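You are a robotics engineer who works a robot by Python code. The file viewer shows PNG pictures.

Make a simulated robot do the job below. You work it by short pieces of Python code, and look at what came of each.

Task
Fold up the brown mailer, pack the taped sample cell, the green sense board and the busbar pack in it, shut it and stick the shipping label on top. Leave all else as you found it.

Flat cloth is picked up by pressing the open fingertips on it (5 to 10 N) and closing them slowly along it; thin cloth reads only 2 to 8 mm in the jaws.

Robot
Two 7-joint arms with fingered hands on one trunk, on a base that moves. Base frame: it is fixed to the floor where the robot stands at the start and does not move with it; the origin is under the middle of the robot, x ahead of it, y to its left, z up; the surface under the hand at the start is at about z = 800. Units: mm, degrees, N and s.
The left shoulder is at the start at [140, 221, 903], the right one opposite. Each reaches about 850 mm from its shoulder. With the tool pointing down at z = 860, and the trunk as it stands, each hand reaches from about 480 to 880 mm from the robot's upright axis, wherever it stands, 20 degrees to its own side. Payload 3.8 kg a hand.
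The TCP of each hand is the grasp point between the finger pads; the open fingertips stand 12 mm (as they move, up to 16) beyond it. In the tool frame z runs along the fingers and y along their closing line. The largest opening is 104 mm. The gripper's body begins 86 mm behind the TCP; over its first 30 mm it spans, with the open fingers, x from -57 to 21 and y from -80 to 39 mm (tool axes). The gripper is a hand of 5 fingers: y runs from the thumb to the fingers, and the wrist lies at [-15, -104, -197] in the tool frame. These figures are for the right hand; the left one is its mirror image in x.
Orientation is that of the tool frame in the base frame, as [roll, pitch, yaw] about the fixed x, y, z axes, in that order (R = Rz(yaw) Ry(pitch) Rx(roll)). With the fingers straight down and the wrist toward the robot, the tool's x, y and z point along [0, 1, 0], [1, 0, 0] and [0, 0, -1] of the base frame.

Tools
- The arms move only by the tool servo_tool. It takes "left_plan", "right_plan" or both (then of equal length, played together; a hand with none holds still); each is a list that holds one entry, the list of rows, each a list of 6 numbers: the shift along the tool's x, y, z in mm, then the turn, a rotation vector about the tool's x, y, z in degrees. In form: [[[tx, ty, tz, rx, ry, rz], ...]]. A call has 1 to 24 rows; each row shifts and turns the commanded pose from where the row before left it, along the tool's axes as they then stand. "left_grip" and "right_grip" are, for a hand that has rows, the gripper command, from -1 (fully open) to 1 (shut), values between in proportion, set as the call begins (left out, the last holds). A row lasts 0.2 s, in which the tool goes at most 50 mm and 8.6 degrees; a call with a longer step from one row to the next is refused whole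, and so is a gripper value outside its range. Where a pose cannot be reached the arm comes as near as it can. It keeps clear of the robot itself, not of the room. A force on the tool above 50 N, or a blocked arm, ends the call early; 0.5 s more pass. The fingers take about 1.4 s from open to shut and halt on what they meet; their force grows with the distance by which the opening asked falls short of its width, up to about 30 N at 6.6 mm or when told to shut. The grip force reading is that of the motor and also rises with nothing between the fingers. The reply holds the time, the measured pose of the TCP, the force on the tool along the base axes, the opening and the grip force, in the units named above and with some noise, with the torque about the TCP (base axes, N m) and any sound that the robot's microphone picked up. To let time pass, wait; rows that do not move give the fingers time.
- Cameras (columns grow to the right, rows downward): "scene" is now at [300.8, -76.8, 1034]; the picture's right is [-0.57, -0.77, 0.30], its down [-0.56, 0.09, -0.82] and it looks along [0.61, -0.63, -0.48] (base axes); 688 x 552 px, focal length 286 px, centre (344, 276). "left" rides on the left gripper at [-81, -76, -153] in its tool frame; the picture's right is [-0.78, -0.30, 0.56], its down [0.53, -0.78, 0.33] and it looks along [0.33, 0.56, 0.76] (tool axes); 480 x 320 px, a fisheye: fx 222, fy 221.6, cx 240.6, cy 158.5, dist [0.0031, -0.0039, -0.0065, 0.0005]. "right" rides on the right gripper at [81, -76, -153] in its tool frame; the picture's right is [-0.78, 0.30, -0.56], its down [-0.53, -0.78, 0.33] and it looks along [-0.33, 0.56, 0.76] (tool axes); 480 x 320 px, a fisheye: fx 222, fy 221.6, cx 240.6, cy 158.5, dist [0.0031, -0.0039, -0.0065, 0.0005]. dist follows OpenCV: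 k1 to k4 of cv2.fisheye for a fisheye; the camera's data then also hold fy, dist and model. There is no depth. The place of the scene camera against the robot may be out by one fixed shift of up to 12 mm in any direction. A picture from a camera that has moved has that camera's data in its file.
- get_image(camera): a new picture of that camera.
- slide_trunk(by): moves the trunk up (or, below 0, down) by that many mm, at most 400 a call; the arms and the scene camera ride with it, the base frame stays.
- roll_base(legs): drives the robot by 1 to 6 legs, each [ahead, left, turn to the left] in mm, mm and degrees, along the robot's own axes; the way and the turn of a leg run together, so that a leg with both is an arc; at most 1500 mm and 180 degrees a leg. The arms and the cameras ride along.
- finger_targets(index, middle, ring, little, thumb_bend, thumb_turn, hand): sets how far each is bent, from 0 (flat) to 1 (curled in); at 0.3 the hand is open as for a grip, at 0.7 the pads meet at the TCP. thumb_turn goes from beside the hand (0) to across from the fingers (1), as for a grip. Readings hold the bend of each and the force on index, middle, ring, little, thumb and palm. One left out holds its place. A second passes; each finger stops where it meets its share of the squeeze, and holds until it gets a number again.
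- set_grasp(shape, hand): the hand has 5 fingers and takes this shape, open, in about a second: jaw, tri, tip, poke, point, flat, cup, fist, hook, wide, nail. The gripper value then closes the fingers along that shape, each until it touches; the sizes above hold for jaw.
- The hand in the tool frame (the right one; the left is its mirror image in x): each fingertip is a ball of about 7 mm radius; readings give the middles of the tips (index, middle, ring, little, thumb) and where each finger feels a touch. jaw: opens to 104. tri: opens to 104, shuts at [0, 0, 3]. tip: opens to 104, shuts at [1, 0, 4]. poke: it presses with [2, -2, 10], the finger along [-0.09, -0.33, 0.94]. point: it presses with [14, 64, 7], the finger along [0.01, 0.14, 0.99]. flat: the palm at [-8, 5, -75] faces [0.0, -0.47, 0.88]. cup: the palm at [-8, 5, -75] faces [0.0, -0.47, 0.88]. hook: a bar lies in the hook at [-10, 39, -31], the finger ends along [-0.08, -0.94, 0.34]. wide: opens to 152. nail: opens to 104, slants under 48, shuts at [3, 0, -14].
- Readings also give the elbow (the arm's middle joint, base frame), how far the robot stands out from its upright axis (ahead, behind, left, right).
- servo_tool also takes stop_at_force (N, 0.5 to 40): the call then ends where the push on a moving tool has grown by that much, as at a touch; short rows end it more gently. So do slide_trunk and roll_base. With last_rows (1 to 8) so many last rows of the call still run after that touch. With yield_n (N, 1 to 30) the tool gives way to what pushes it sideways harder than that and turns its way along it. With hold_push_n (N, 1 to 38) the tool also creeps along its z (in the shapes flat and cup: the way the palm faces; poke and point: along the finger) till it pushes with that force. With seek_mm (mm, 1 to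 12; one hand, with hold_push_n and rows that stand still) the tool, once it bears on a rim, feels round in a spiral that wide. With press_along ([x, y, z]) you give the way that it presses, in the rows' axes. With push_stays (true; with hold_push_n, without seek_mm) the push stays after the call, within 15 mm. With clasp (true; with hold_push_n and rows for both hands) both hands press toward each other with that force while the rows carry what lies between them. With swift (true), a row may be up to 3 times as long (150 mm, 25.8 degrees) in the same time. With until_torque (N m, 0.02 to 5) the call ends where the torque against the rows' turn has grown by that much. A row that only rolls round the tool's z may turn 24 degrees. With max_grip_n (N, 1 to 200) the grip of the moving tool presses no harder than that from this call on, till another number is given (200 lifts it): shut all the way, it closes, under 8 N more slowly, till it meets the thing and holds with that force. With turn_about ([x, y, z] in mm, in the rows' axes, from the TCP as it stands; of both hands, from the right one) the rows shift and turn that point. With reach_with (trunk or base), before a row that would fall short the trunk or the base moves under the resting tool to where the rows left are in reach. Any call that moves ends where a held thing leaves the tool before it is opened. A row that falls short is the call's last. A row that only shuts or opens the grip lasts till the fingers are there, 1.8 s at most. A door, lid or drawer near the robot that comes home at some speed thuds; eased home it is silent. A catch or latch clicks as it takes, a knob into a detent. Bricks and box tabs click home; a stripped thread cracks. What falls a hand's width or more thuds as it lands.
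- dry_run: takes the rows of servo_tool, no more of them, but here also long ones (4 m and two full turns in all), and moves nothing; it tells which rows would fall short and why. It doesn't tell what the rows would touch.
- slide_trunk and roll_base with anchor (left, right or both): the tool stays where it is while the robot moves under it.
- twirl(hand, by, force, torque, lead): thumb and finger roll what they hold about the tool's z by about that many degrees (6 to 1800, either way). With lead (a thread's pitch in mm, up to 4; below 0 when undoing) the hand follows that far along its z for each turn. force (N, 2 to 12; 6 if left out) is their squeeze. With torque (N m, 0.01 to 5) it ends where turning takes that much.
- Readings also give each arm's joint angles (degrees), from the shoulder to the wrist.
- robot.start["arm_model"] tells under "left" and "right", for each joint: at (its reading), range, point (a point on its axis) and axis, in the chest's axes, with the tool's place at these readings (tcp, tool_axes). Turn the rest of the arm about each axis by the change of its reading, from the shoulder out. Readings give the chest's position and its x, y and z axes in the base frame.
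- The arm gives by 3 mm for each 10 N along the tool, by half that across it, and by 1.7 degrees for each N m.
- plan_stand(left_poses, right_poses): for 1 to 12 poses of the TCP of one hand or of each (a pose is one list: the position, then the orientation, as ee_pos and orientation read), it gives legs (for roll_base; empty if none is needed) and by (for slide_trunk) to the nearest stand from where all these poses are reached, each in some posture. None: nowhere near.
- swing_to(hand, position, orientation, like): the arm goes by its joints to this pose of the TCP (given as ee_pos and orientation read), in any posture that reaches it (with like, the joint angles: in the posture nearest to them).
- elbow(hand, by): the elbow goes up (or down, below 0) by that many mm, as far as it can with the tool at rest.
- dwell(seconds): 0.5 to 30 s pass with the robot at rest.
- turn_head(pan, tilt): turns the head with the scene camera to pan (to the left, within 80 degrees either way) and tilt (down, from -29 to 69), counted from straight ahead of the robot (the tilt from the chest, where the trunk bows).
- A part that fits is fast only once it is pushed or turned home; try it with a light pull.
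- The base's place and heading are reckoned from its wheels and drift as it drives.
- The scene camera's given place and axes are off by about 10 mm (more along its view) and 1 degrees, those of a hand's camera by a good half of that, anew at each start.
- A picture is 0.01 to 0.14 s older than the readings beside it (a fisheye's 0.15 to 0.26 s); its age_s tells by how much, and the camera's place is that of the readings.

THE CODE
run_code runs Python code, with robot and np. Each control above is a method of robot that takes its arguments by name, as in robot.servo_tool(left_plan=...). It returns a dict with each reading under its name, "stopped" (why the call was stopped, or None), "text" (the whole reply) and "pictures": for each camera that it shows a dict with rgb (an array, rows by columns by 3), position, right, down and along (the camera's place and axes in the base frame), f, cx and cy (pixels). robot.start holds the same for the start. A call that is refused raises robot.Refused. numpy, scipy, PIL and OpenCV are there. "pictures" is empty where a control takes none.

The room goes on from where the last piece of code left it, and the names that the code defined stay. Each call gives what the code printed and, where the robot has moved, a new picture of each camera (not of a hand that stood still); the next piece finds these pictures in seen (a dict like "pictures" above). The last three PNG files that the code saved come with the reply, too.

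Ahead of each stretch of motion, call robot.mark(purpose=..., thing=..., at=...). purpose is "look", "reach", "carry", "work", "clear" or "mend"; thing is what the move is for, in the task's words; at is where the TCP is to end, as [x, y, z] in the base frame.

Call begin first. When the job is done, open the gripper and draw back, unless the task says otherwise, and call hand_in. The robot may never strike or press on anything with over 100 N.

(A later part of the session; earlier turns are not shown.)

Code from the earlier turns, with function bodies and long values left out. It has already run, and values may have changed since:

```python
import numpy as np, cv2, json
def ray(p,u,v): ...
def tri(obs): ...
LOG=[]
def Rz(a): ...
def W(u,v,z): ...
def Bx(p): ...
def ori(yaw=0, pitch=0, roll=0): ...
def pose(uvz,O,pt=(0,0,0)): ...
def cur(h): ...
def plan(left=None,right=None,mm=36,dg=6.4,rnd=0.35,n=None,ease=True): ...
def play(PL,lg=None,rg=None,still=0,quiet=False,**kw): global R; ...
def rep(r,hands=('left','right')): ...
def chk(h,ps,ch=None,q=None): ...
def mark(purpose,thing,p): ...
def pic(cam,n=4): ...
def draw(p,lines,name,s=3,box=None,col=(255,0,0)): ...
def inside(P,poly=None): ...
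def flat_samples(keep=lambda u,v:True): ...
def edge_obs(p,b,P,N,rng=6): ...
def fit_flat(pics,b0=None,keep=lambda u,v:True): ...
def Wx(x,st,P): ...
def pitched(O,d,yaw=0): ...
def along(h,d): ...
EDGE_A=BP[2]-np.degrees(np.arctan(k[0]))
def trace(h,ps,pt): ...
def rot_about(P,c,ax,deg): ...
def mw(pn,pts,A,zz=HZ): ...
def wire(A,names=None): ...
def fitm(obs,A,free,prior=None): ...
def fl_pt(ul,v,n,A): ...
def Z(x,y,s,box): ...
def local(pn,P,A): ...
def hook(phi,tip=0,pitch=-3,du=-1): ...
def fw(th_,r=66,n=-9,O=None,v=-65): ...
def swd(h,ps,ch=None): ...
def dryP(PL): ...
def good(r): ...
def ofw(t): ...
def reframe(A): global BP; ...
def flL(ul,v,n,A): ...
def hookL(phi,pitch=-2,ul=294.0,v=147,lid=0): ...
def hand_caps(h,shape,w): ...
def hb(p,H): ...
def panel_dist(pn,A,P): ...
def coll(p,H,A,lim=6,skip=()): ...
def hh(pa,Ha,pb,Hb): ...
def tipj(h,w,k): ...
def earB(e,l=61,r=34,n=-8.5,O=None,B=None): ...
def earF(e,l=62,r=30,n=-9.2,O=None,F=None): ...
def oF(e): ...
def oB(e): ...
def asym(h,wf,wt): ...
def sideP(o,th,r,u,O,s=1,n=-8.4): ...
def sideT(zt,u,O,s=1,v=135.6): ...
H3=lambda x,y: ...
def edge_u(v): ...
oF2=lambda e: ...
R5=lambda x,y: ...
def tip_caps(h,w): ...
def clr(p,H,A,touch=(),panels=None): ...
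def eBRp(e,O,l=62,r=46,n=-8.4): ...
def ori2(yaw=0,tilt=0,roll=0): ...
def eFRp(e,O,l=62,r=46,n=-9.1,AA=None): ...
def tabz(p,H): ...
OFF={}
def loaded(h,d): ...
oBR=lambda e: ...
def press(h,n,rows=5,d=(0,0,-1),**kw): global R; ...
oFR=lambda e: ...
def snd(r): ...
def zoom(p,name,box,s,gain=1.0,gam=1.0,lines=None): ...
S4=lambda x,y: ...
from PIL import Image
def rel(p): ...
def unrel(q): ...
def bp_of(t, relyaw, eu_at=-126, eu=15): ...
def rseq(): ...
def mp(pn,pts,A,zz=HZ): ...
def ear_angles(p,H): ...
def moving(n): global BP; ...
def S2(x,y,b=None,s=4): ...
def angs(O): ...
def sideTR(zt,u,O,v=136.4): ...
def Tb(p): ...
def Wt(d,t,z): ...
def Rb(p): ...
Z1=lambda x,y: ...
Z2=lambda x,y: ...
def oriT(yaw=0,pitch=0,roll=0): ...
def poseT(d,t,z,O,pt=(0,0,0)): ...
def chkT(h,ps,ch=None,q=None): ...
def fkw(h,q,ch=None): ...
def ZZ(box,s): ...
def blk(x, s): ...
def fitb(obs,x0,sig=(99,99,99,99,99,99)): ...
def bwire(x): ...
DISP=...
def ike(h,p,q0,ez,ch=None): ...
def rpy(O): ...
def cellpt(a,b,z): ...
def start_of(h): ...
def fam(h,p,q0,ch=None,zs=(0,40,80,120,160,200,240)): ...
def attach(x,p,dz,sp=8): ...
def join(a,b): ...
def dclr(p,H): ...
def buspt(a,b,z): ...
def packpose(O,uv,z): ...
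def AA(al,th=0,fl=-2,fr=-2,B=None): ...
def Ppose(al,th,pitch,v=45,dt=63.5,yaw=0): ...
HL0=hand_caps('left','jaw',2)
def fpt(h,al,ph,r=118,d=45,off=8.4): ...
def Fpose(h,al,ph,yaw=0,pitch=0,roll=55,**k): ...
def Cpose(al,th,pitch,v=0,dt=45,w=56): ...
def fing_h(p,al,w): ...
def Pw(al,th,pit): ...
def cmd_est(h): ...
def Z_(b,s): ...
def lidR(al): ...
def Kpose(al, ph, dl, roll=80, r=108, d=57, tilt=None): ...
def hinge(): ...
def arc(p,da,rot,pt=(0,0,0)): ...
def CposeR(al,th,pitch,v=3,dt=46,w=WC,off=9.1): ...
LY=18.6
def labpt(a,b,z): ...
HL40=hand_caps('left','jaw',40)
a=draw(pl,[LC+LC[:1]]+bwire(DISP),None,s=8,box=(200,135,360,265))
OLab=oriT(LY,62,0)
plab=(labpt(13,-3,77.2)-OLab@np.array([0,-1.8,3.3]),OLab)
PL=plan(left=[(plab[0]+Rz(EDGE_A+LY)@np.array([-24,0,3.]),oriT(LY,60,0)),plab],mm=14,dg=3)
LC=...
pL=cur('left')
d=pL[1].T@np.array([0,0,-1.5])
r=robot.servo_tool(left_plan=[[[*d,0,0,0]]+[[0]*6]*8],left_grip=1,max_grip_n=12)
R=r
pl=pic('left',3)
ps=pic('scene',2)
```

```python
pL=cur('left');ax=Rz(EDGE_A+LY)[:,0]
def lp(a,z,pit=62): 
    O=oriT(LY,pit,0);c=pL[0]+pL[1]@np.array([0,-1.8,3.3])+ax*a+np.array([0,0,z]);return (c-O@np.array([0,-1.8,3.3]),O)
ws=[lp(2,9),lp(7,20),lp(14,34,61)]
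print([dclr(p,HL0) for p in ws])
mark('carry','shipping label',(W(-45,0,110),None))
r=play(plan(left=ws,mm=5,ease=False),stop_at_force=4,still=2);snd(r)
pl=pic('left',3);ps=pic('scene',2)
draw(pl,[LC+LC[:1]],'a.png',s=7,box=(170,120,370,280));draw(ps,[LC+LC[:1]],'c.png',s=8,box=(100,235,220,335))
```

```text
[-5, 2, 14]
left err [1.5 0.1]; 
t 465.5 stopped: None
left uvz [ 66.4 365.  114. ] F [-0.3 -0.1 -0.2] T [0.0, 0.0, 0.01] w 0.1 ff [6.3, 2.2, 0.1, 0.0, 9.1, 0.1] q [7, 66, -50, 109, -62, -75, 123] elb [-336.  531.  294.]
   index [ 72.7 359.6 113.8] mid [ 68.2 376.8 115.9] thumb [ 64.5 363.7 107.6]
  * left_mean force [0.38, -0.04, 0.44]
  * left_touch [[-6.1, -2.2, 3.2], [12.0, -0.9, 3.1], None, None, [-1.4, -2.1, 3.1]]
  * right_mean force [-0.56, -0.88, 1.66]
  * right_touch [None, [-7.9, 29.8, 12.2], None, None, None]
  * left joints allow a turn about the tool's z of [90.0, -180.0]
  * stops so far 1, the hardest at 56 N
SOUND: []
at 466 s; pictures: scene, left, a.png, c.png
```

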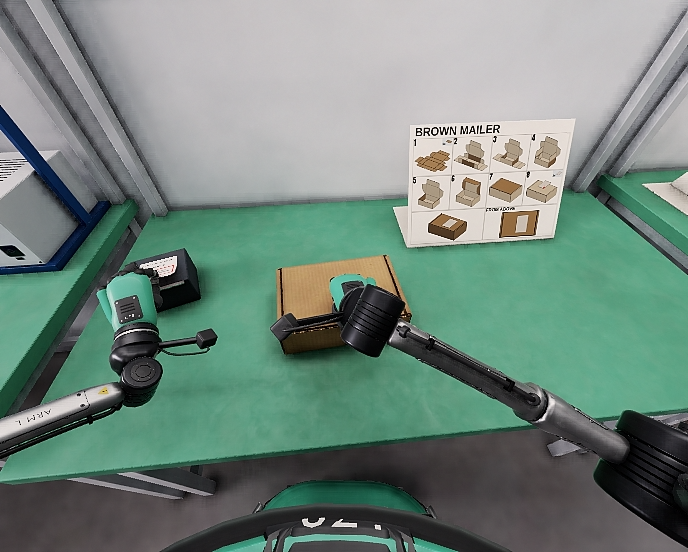

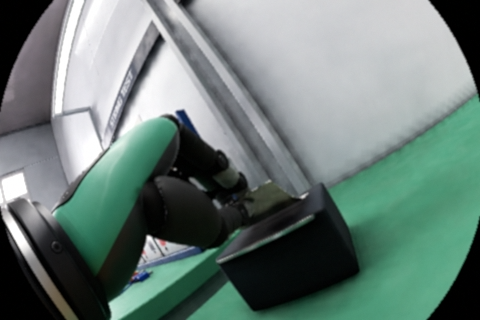

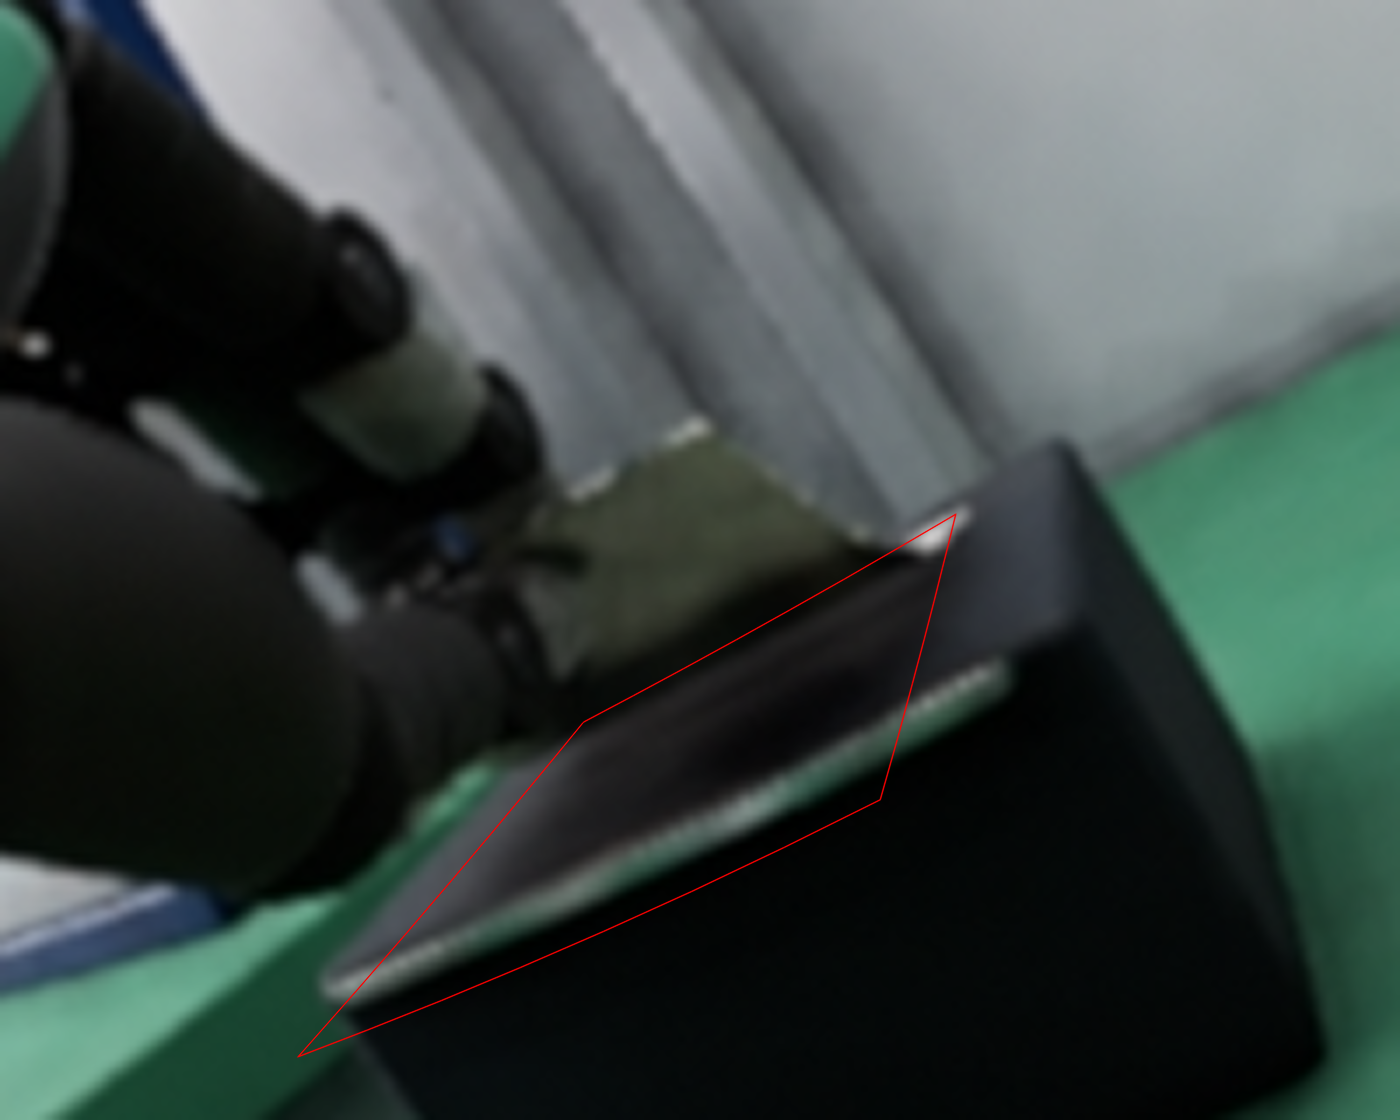

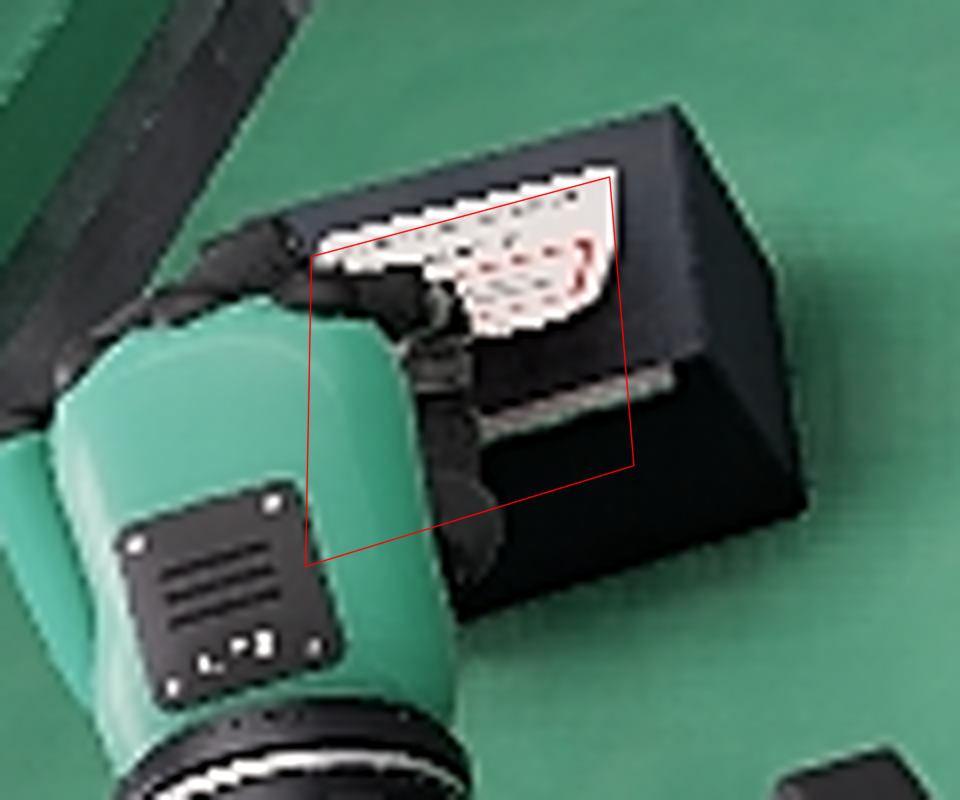

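```python
ws=[lp(26,62,63),lp(32,92,68)]
PL=plan(left=ws,mm=12,dg=3)
if dryP(PL):
    r=play(PL,still=3);snd(r)
    pl=pic('left',3);ps=pic('scene',2);pr=pic('right',2)
    zoom(pl,'a.png',(170,120,370,280),7,gain=1.2,gam=.8);draw(ps,[LC+LC[:1]],'c.png',s=8,box=(80,205,220,335))
```

```text
6 rows; every row is in reach
left shoulder-wrist 398 406; 
left err [0.5 0.3]; 
t 467.7 stopped: None
left uvz [ 84.3 370.5 171.9] F [ 0.  -0.3  0.2] T [0.02, -0.04, 0.01] w 0.1 ff [6.6, 2.2, 0.1, 0.0, 8.8, 0.0] q [9, 69, -47, 112, -63, -76, 122] elb [-332.  541.  311.]
   index [ 88.9 366.6 172.6] mid [ 85.8 382.3 174.3] thumb [ 83.1 369.4 165.2]
  * left_mean force [0.52, 0.22, 0.27]
  * left_touch [[-5.4, -1.3, 3.7], [11.4, -1.2, 2.9], None, None, [-0.5, -2.0, 3.1]]
  * right_mean force [-0.46, -0.62, 2.28]
  * right_touch [None, [-8.0, 29.8, 12.2], None, None, None]
  * left joints allow a turn about the tool's z of [100.0, -180.0]
  * stops so far 1, the hardest at 56 N
SOUND: []
at 468 s; pictures: scene, left, a.png, c.png
```

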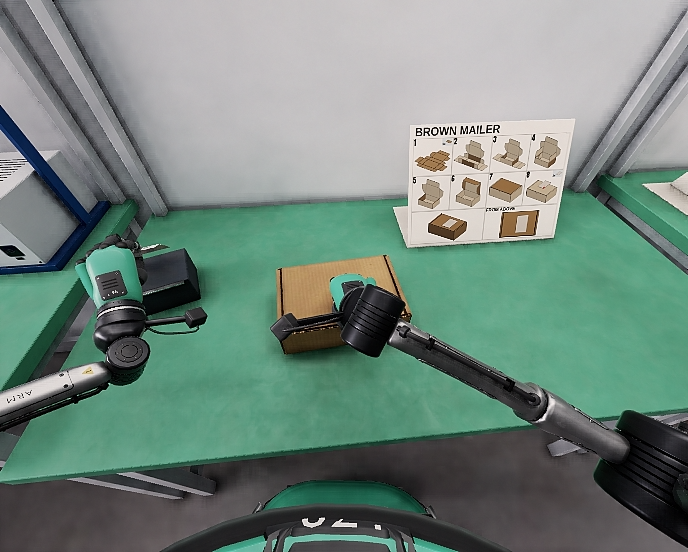

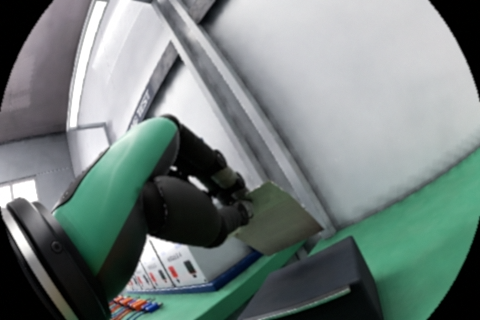

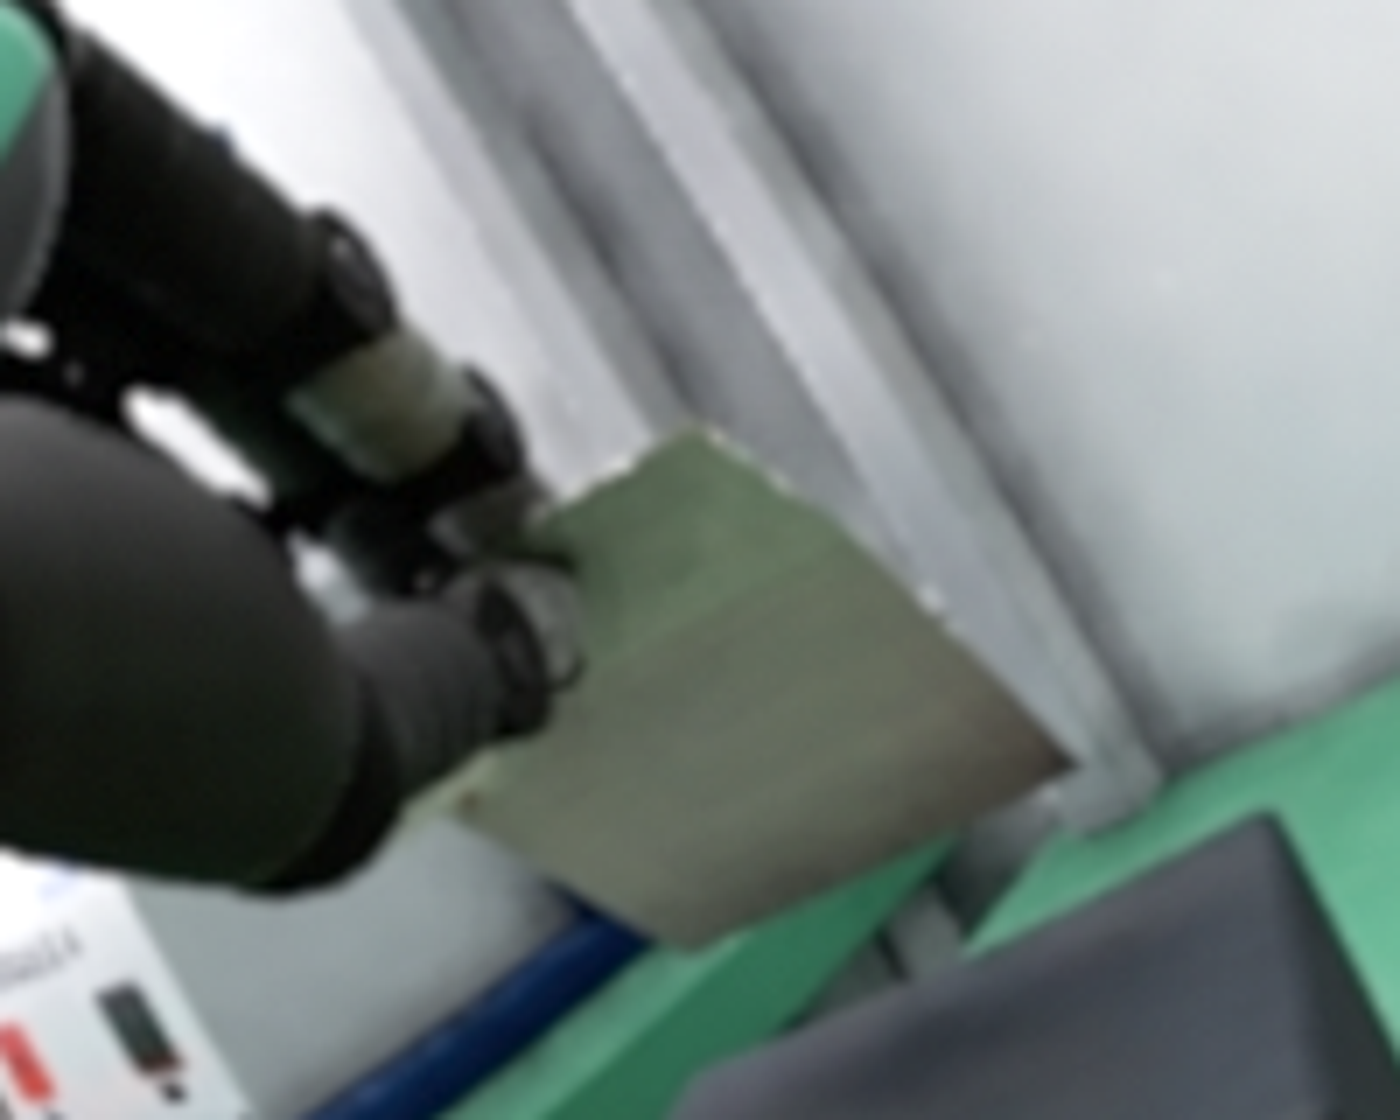

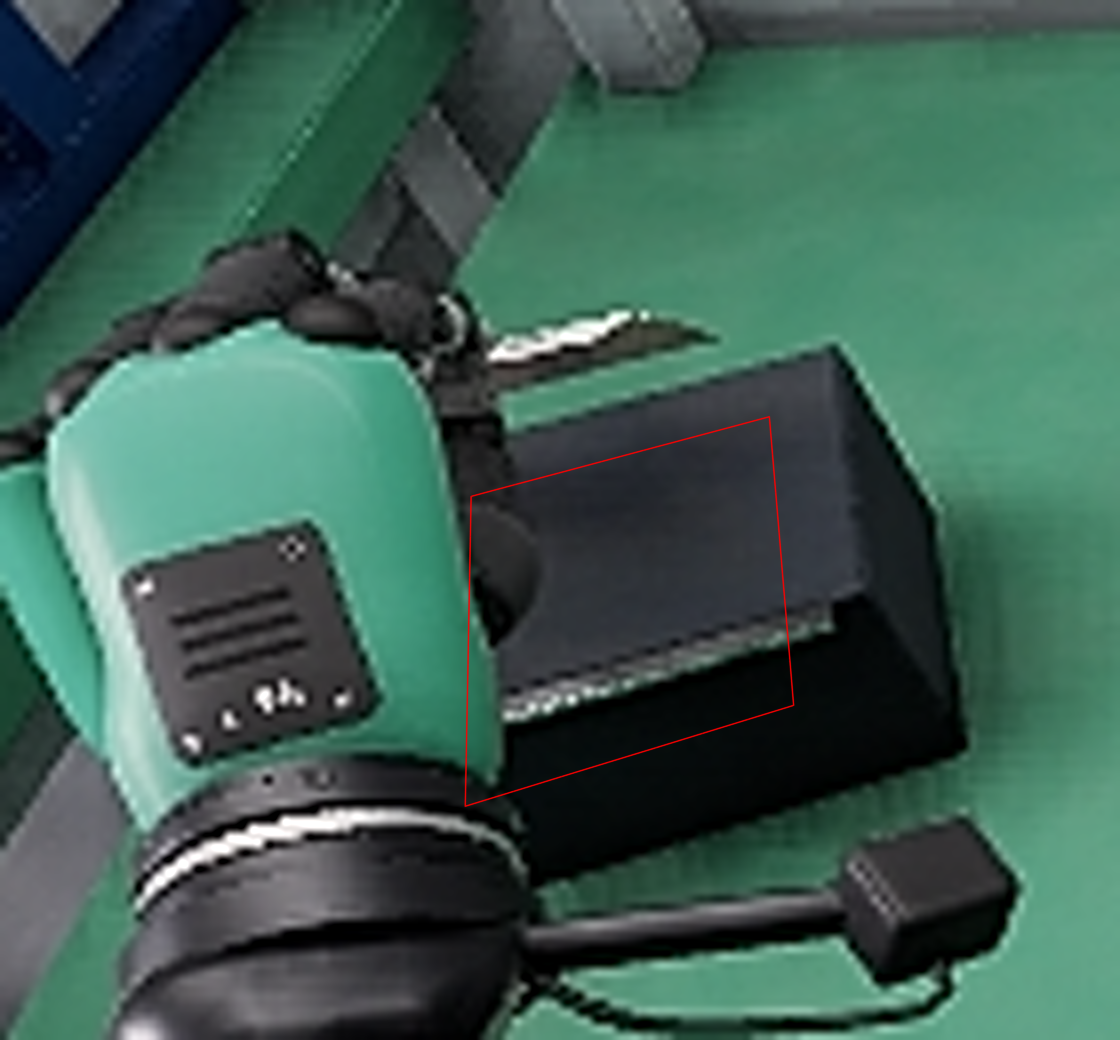

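```python
zl=Z_((170,120),7);zs=Z_((80,205),8)
pL=cur('left');pin=pL[0]+pL[1]@np.array([0,-1.8,3.3]);F_=Rz(EDGE_A+LY)
try:
    out=tri([(pl,zl(1080,768)),(ps,zs(720,340))]);print(out)
except Exception as e: print(e)
# intersect rays with the label's side planes
def onplane(p,uv,b):
    o=np.array(p['position']);d=ray(p,uv[0],uv[1]) 
    d=d[1] if isinstance(d,tuple) else d
    t=(b-(o-pin)@F_[:,1])/(d@F_[:,1]);return ((o+t*d-pin)@F_).round(1)
for nm,uv,b in(('FR',(700,425),-35),('kink',(830,515),-35),('mid',(940,620),-35),('RR',(1080,768),-35),('RL',(690,952),42),('Lmid',(455,815),42)): print(nm,onplane(pl,zl(*uv),b))
print('scene RR',onplane(ps,zs(720,340),-35))
draw(ps,wire(AA(91.3,85,88,88),['lid','F','aL','aR','oL']),'c.png',s=6,box=(260,235,430,370))
draw(pr,wire(AA(91.3,85,88,88),['lid','F','aL','aR','oL']),'b.png',s=5,box=(70,30,340,290))
```

```text
not enough values to unpack (expected 3, got 2)
FR [-16.1 -35.    5.1]
kink [ 10.9 -35.   -9.7]
mid [ 33.1 -35.  -29.2]
RR [ 66.4 -35.  -63.8]
RL [ 78.7  42.  -66. ]
Lmid [ 34.3  42.  -21.9]
scene RR [ 67.9 -35.  -60.1]
at 468 s; pictures: c.png, b.png
```

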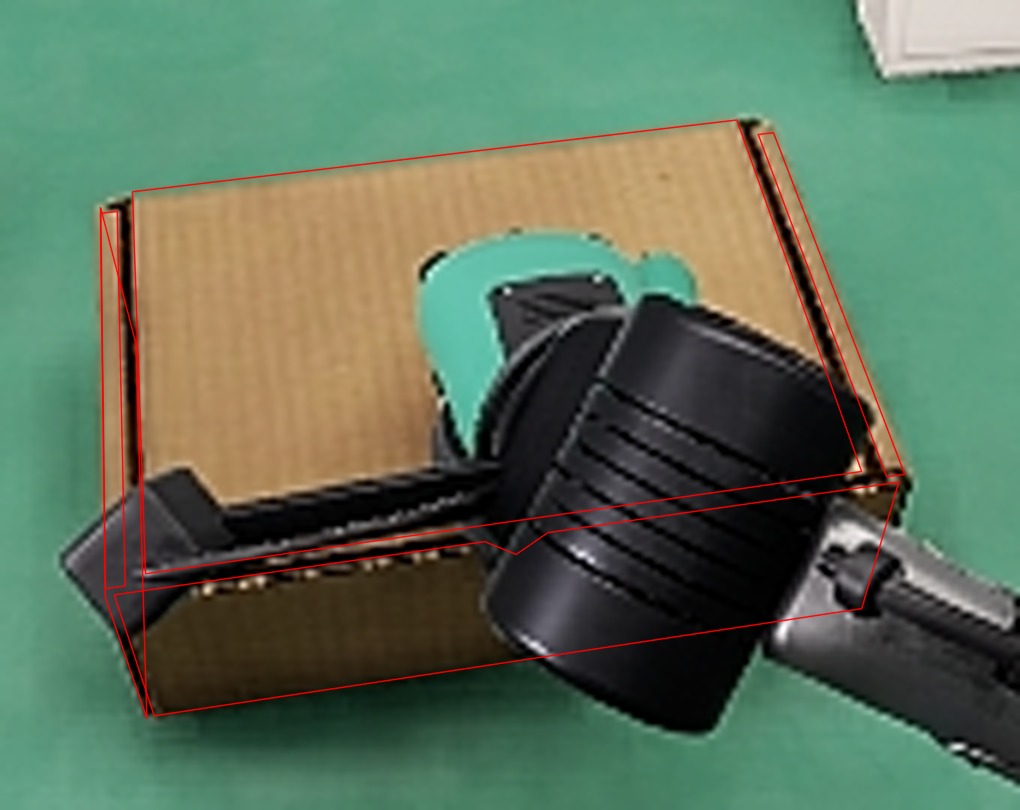

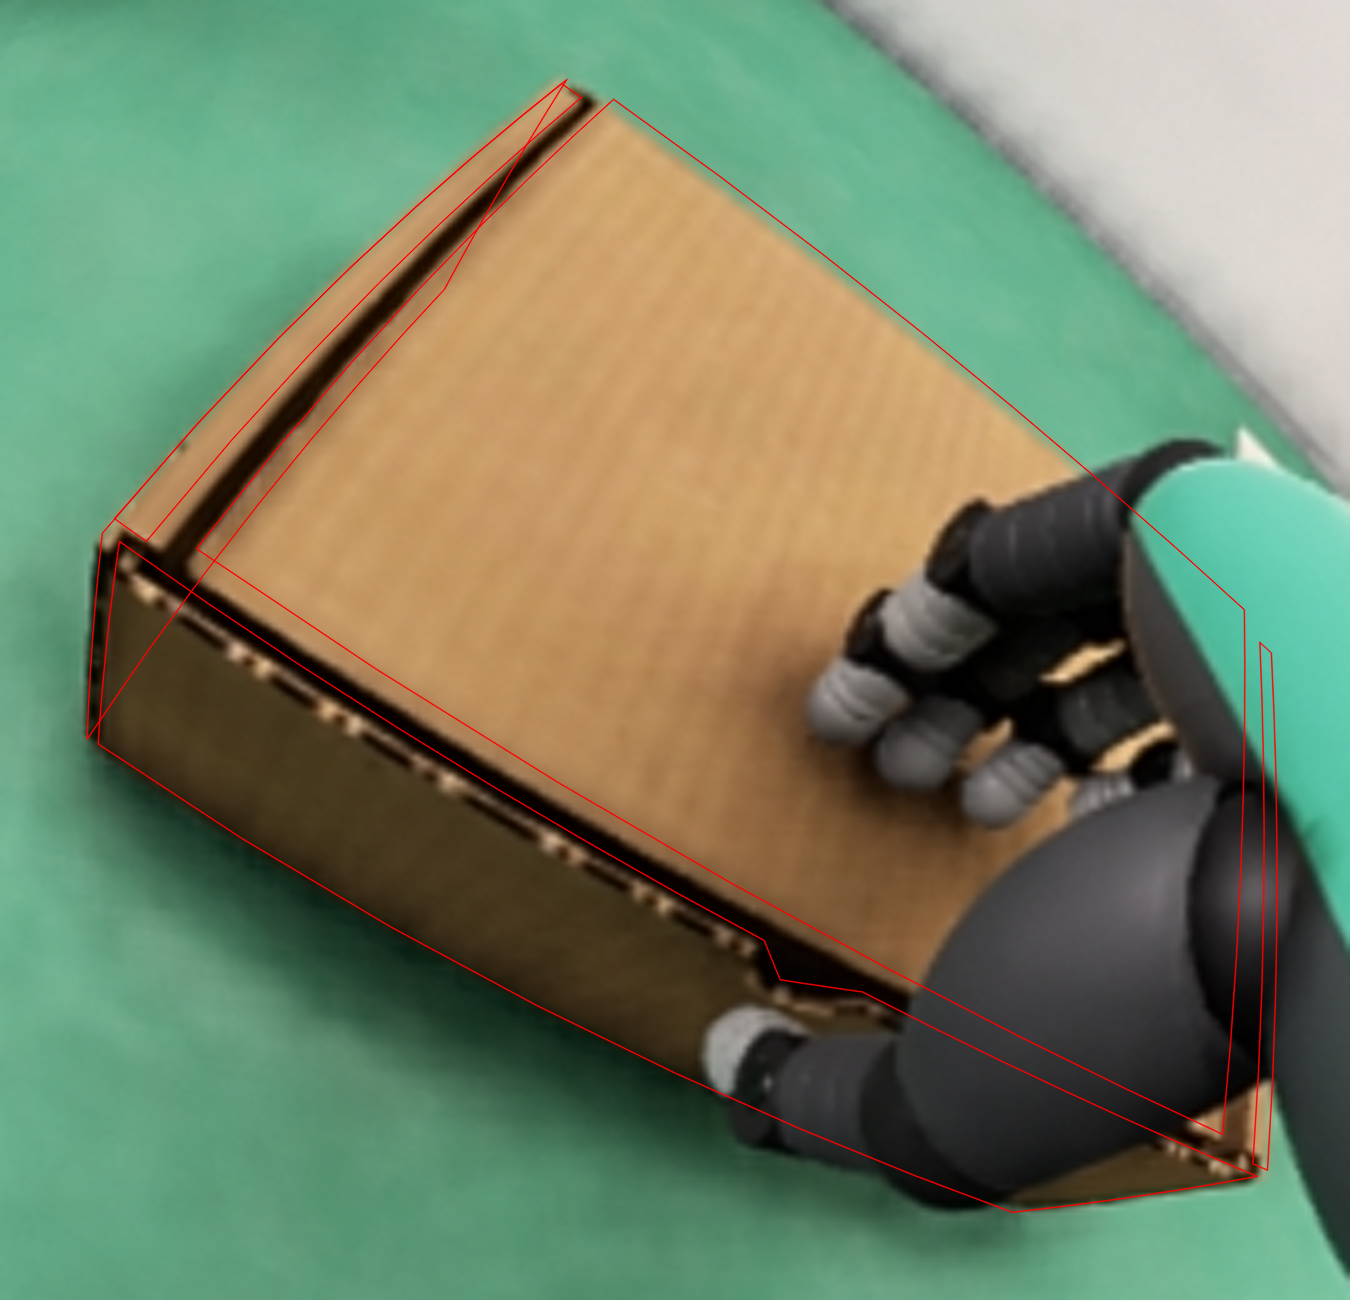

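```python
PINT=np.array([0,-1.8,3.3]);B0=86.5
AS=AA(91.3,86,88,88)
def Lp(u,v,z,pit,yaw=0): return pose((u,v,z),ori(yaw,pit,0),pt=PINT)
OFF['right']=(R,cmd_est('right'));pR=start_of('right');pL=cur('left')
lh=Lp(-8,-4,158,66)
wl=[Lp(40,230,172,67,5),lh]
rh=pose((35,-135,150),ori(62,0,0))
wr=[(pR[0]+np.array([0,0,30.]),pR[1]),pose((-25,-95,150),ori(30,3,0)),rh]
PL=plan(left=wl,right=wr,mm=26,dg=5)
HR34=hand_caps('right','jaw',40)
LBP=np.array([[a,b,z] for a,z in((-16,5),(11,-10),(33,-28),(52,-46),(70,-63)) for b in(-35,3,42)],float)
LBT=(LBP@F_.T+pin-pL[0])@pL[1];HLL=join(HL0,(LBT,np.zeros(len(LBT)),np.array(['label']*len(LBT))))
for a,b in zip(PL['left'],PL['right']): print(Bx(a[0]).round(),coll(a,HLL,AS,lim=14),dclr(a,HLL),'|',Bx(b[0]).round(),coll(b,HR34,AS,lim=8),'|',hh(a,HLL,b,HR34))
print(dryP(PL))
lf=Lp(-34,-4,102,52);rp=pose((40,-7,89.5),ori(70,0,0))
print(coll(lf,HL0,AS,lim=14),hh(lf,HL0,rp,HR34));chk('left',[lh,lf]);chk('right',[rh,rp,pose((-52,-7,88),ori(70,0,0))])
```

```text
[ 79. 353. 172.]  30 | [-68.   3. 102.]  | cam/cam:145
[ 72. 335. 173.]  33 | [-65.  -4. 115.]  | cam/cam:145
[ 65. 314. 173.]  31 | [-59. -16. 122.]  | cam/cam:146
[ 58. 290. 174.]  36 | [-53. -30. 128.]  | cam/cam:147
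[ 49. 263. 174.]  32 | [-46. -46. 133.]  | cam/cam:149
[ 41. 233. 174.]  47 | [-39. -63. 139.]  | cam/cam:153
[ 33. 202. 173.]  73 | [-30. -80. 144.]  | cam/cam:156
[ 25. 169. 171.]  103 | [-21. -93. 148.]  | cam/cam:157
[ 19. 137. 169.]  135 | [ -11. -103.  150.]  | cam/cam:156
[ 12. 107. 168.]  166 | [  -1. -111.  150.]  | label/index:146
[  7.  79. 166.]  194 | [   8. -117.  150.]  | label/index:125
[  2.  55. 164.]  219 | [  16. -122.  150.]  | label/index:106
[ -3.  33. 163.]  241 | [  23. -127.  150.]  | label/index:90
[ -7.  14. 162.]  261 | [  29. -131.  150.]  | label/index:77
[-10.  -4. 161.] lid-label:13 279 | [  35. -135.  150.]  | label/index:66
15 rows; every row is in reach
left shoulder-wrist 364 434; right shoulder-wrist 348 503; 
True
F-thumb:14 lid-thumb:11 lid-thumbT:11 index/thenar:44
left err 0.0 [ 21.  18. -69. 103. -80. -79.  91.] elb [-305.  332.  163.] wr [-233.   11.  146.]
left err 0.0 [ 16.  18. -68. 105. -70. -79.  87.] elb [-328.  332.  155.] wr [-255.   11.  145.]
right err 0.0 [ 45.  24. -28.  83.  65. -86. -44.] elb [-310. -291.  248.] wr [  -1. -234.  347.]
right err 0.0 [ 46.  10. -38.  74.  59. -78. -47.] elb [-286. -223.  234.] wr [  18. -110.  287.]
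right err 0.0 [ 32.  20. -38. 100.  57. -80. -37.] elb [-353. -261.  197.] wr [ -74. -110.  285.]
at 468 s; pictures: scene
```

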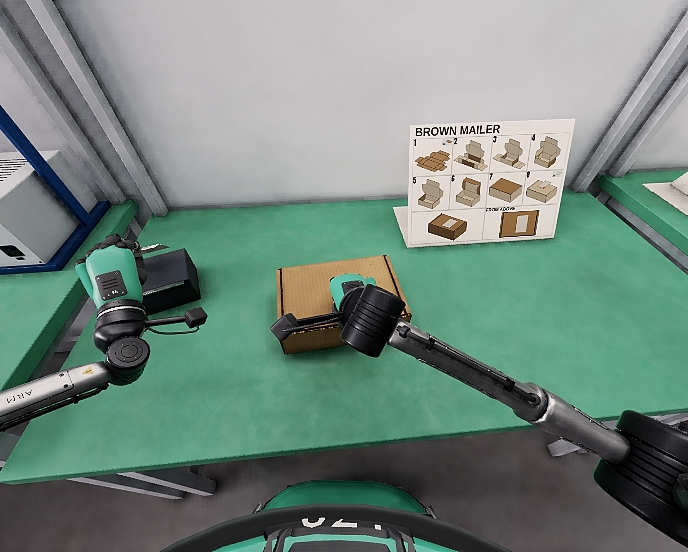

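```python
pu=pose((-62,-8,122),ori(4,6,0))
mark('clear','brown mailer: lid',pu)
r=play(plan(right=[(pR[0]+np.array([0,0,16.]),pR[1]),pu],mm=11),still=2);snd(r)
pr=pic('right',3);ps=pic('scene',2)
draw(pr,wire(AS,['lid','F','aL','aR','oL']),'b.png',s=5,box=(70,40,340,300))
```

```text
right err [1.7 0.4]; 
t 469.4 stopped: None
right uvz [-61.9  -7.5 120.4] F [-0.   0.4 -0.5] T [0.01, -0.01, 0.02] w 48.3 ff [0.0, 0.1, 0.0, 0.1, 0.0, 0.0] q [32, 27, -55, 123, 8, -85, 49] elb [-367. -287.  205.]
   index [-31.2   0.  119.3] mid [-29.6 -16.3 120.2] thumb [-92.9  -9.6 113.8]
  * left_mean force [-0.21, -0.09, 0.09]
  * left_touch [[-5.3, -0.5, 3.4], [10.9, -0.8, 3.0], None, None, [-1.8, -2.4, 2.9]]
  * right_mean force [-0.12, 0.02, 0.35]
  * right joints allow a turn about the tool's z of [60.0, -230.0]
  * stops so far 1, the hardest at 56 N
SOUND: []
at 469 s; pictures: scene, right, b.png
```

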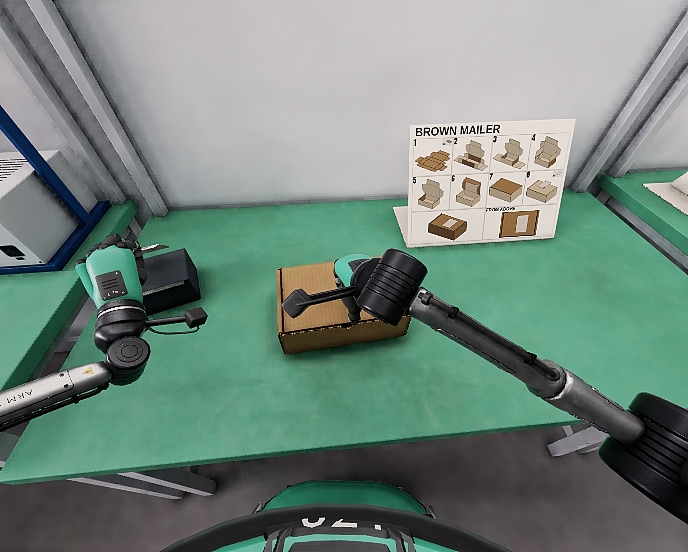

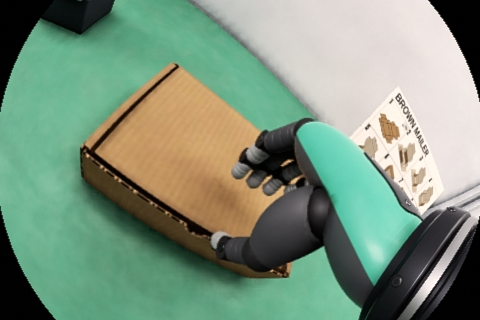

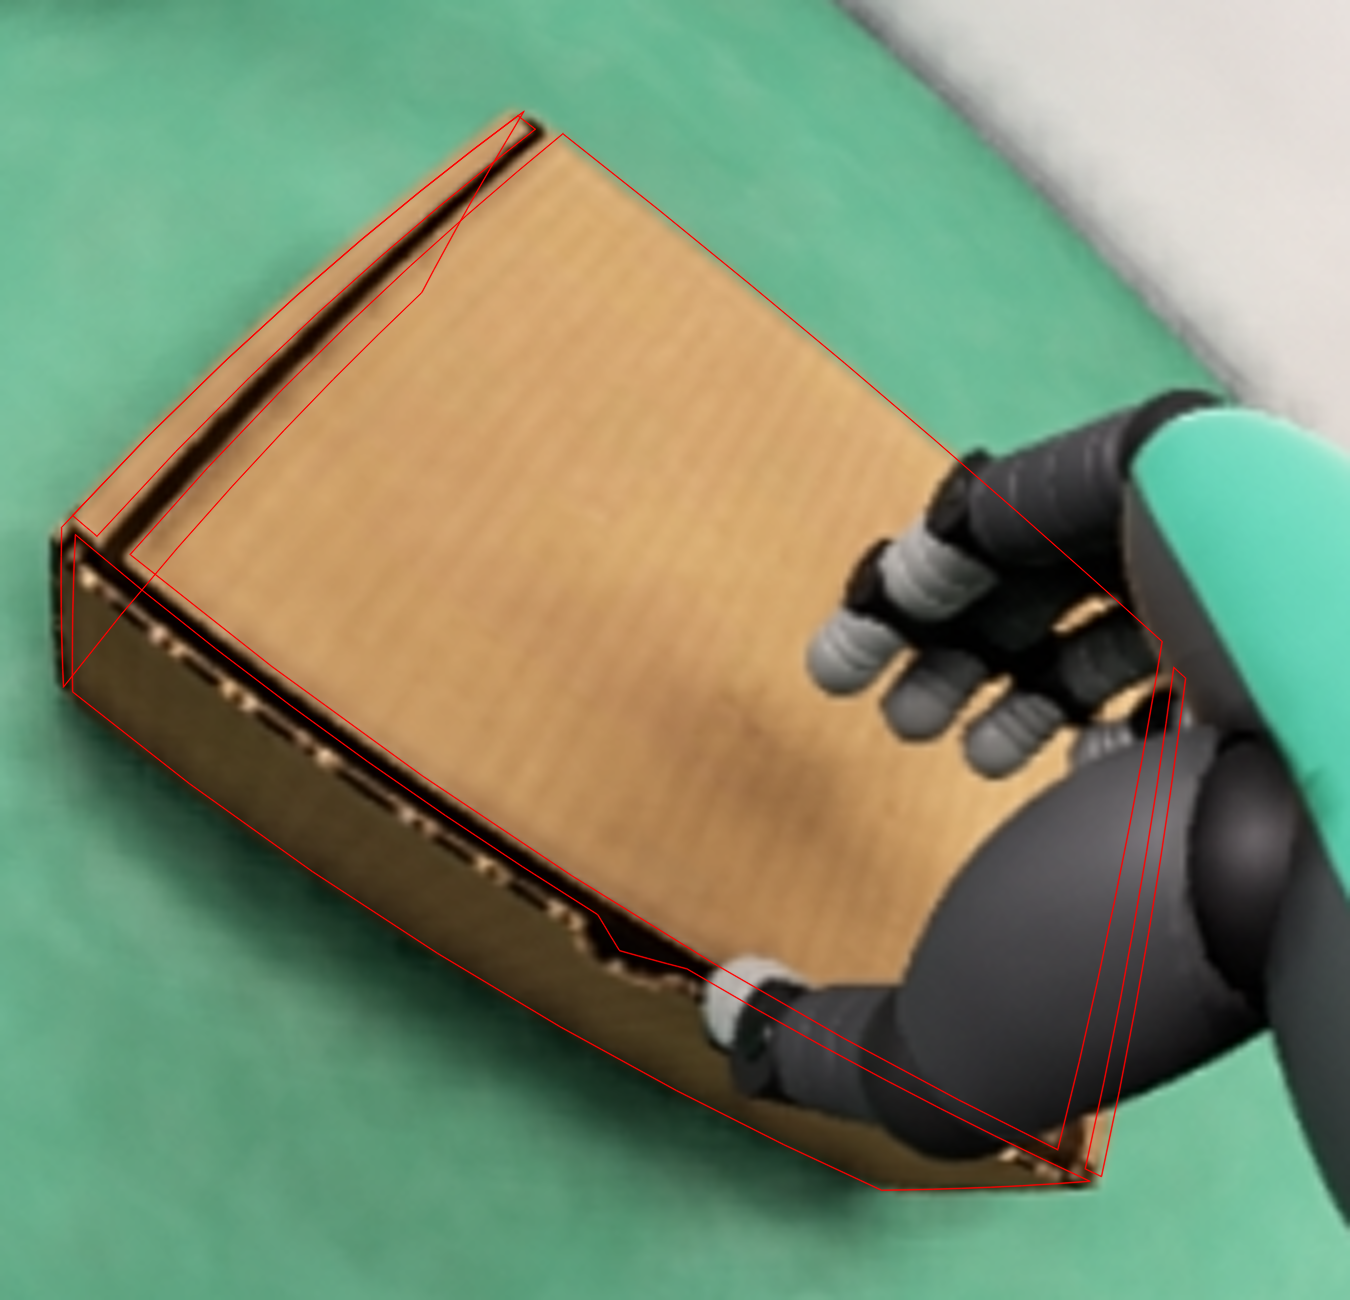

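```python
lh=Lp(-8,-4,160,66)
PL=plan(left=[Lp(40,230,172,67,5),lh],right=[pose((-20,-95,150),ori(32,3,0)),rh],mm=26,dg=5)
print(min(int(hh(a,HLL,b,HR34).split(':')[1]) for a,b in zip(PL['left'],PL['right'])))
mark('carry','shipping label',lf)
r=play(PL,rg=1-2*34/152,still=3);snd(r)
pl=pic('left',3);pr=pic('right',3);ps=pic('scene',2)
tgt=[W(63,-39,79),W(63,38,79),W(-53,38,79),W(-53,-39,79),W(63,-39,79)]
draw(pl,[tgt]+wire(AS,['lid']),'a.png',s=4,box=(120,100,440,320));draw(pr,[tgt]+wire(AS,['lid']),'b.png',s=4,box=(60,60,380,320));draw(ps,[tgt],'c.png',s=6,box=(260,215,440,370))
```

```text
65
left err [2.9 0.6]; right err [1.5 0.4]; 
t 473.1 stopped: None
left uvz [-12.3  -2.4 161.7] F [-0.2 -0.4  1. ] T [0.02, 0.01, -0.03] w 0.1 ff [6.4, 2.0, 0.1, 0.0, 8.2, 0.0] q [20, 18, -68, 103, -81, -78, 91] elb [-308.  336.  164.]
   index [ -7.   -7.3 161.9] mid [ -7.    8.5 163.5] thumb [-13.3  -2.2 154.5]
right uvz [  33.9 -134.   150.4] F [0.7 0.  0.3] T [-0.01, 0.02, 0.0] w 31.2 ff [0.1, 0.0, 0.0, 0.1, 0.0, 0.1] q [53, 34, -45, 84, 79, -75, -40] elb [-312. -331.  289.]
   index [  39.2 -109.9  146.9] mid [  54.4 -117.7  146.2] thumb [  23.1 -155.1  147.4]
  * left_mean force [0.02, -0.28, 0.28]
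  * left_touch [[-4.1, -2.1, 3.8], [10.8, -1.3, 2.6], None, None, [0.4, -2.0, 3.6]]
  * right_mean force [0.01, 0.13, 0.13]
  * left joints allow a turn about the tool's z of [300.0, -70.0]
  * right joints allow a turn about the tool's z of [210.0, -80.0]
  * stops so far 1, the hardest at 56 N
SOUND: []
at 473 s; pictures: scene, right, left, a.png, b.png, c.png
```

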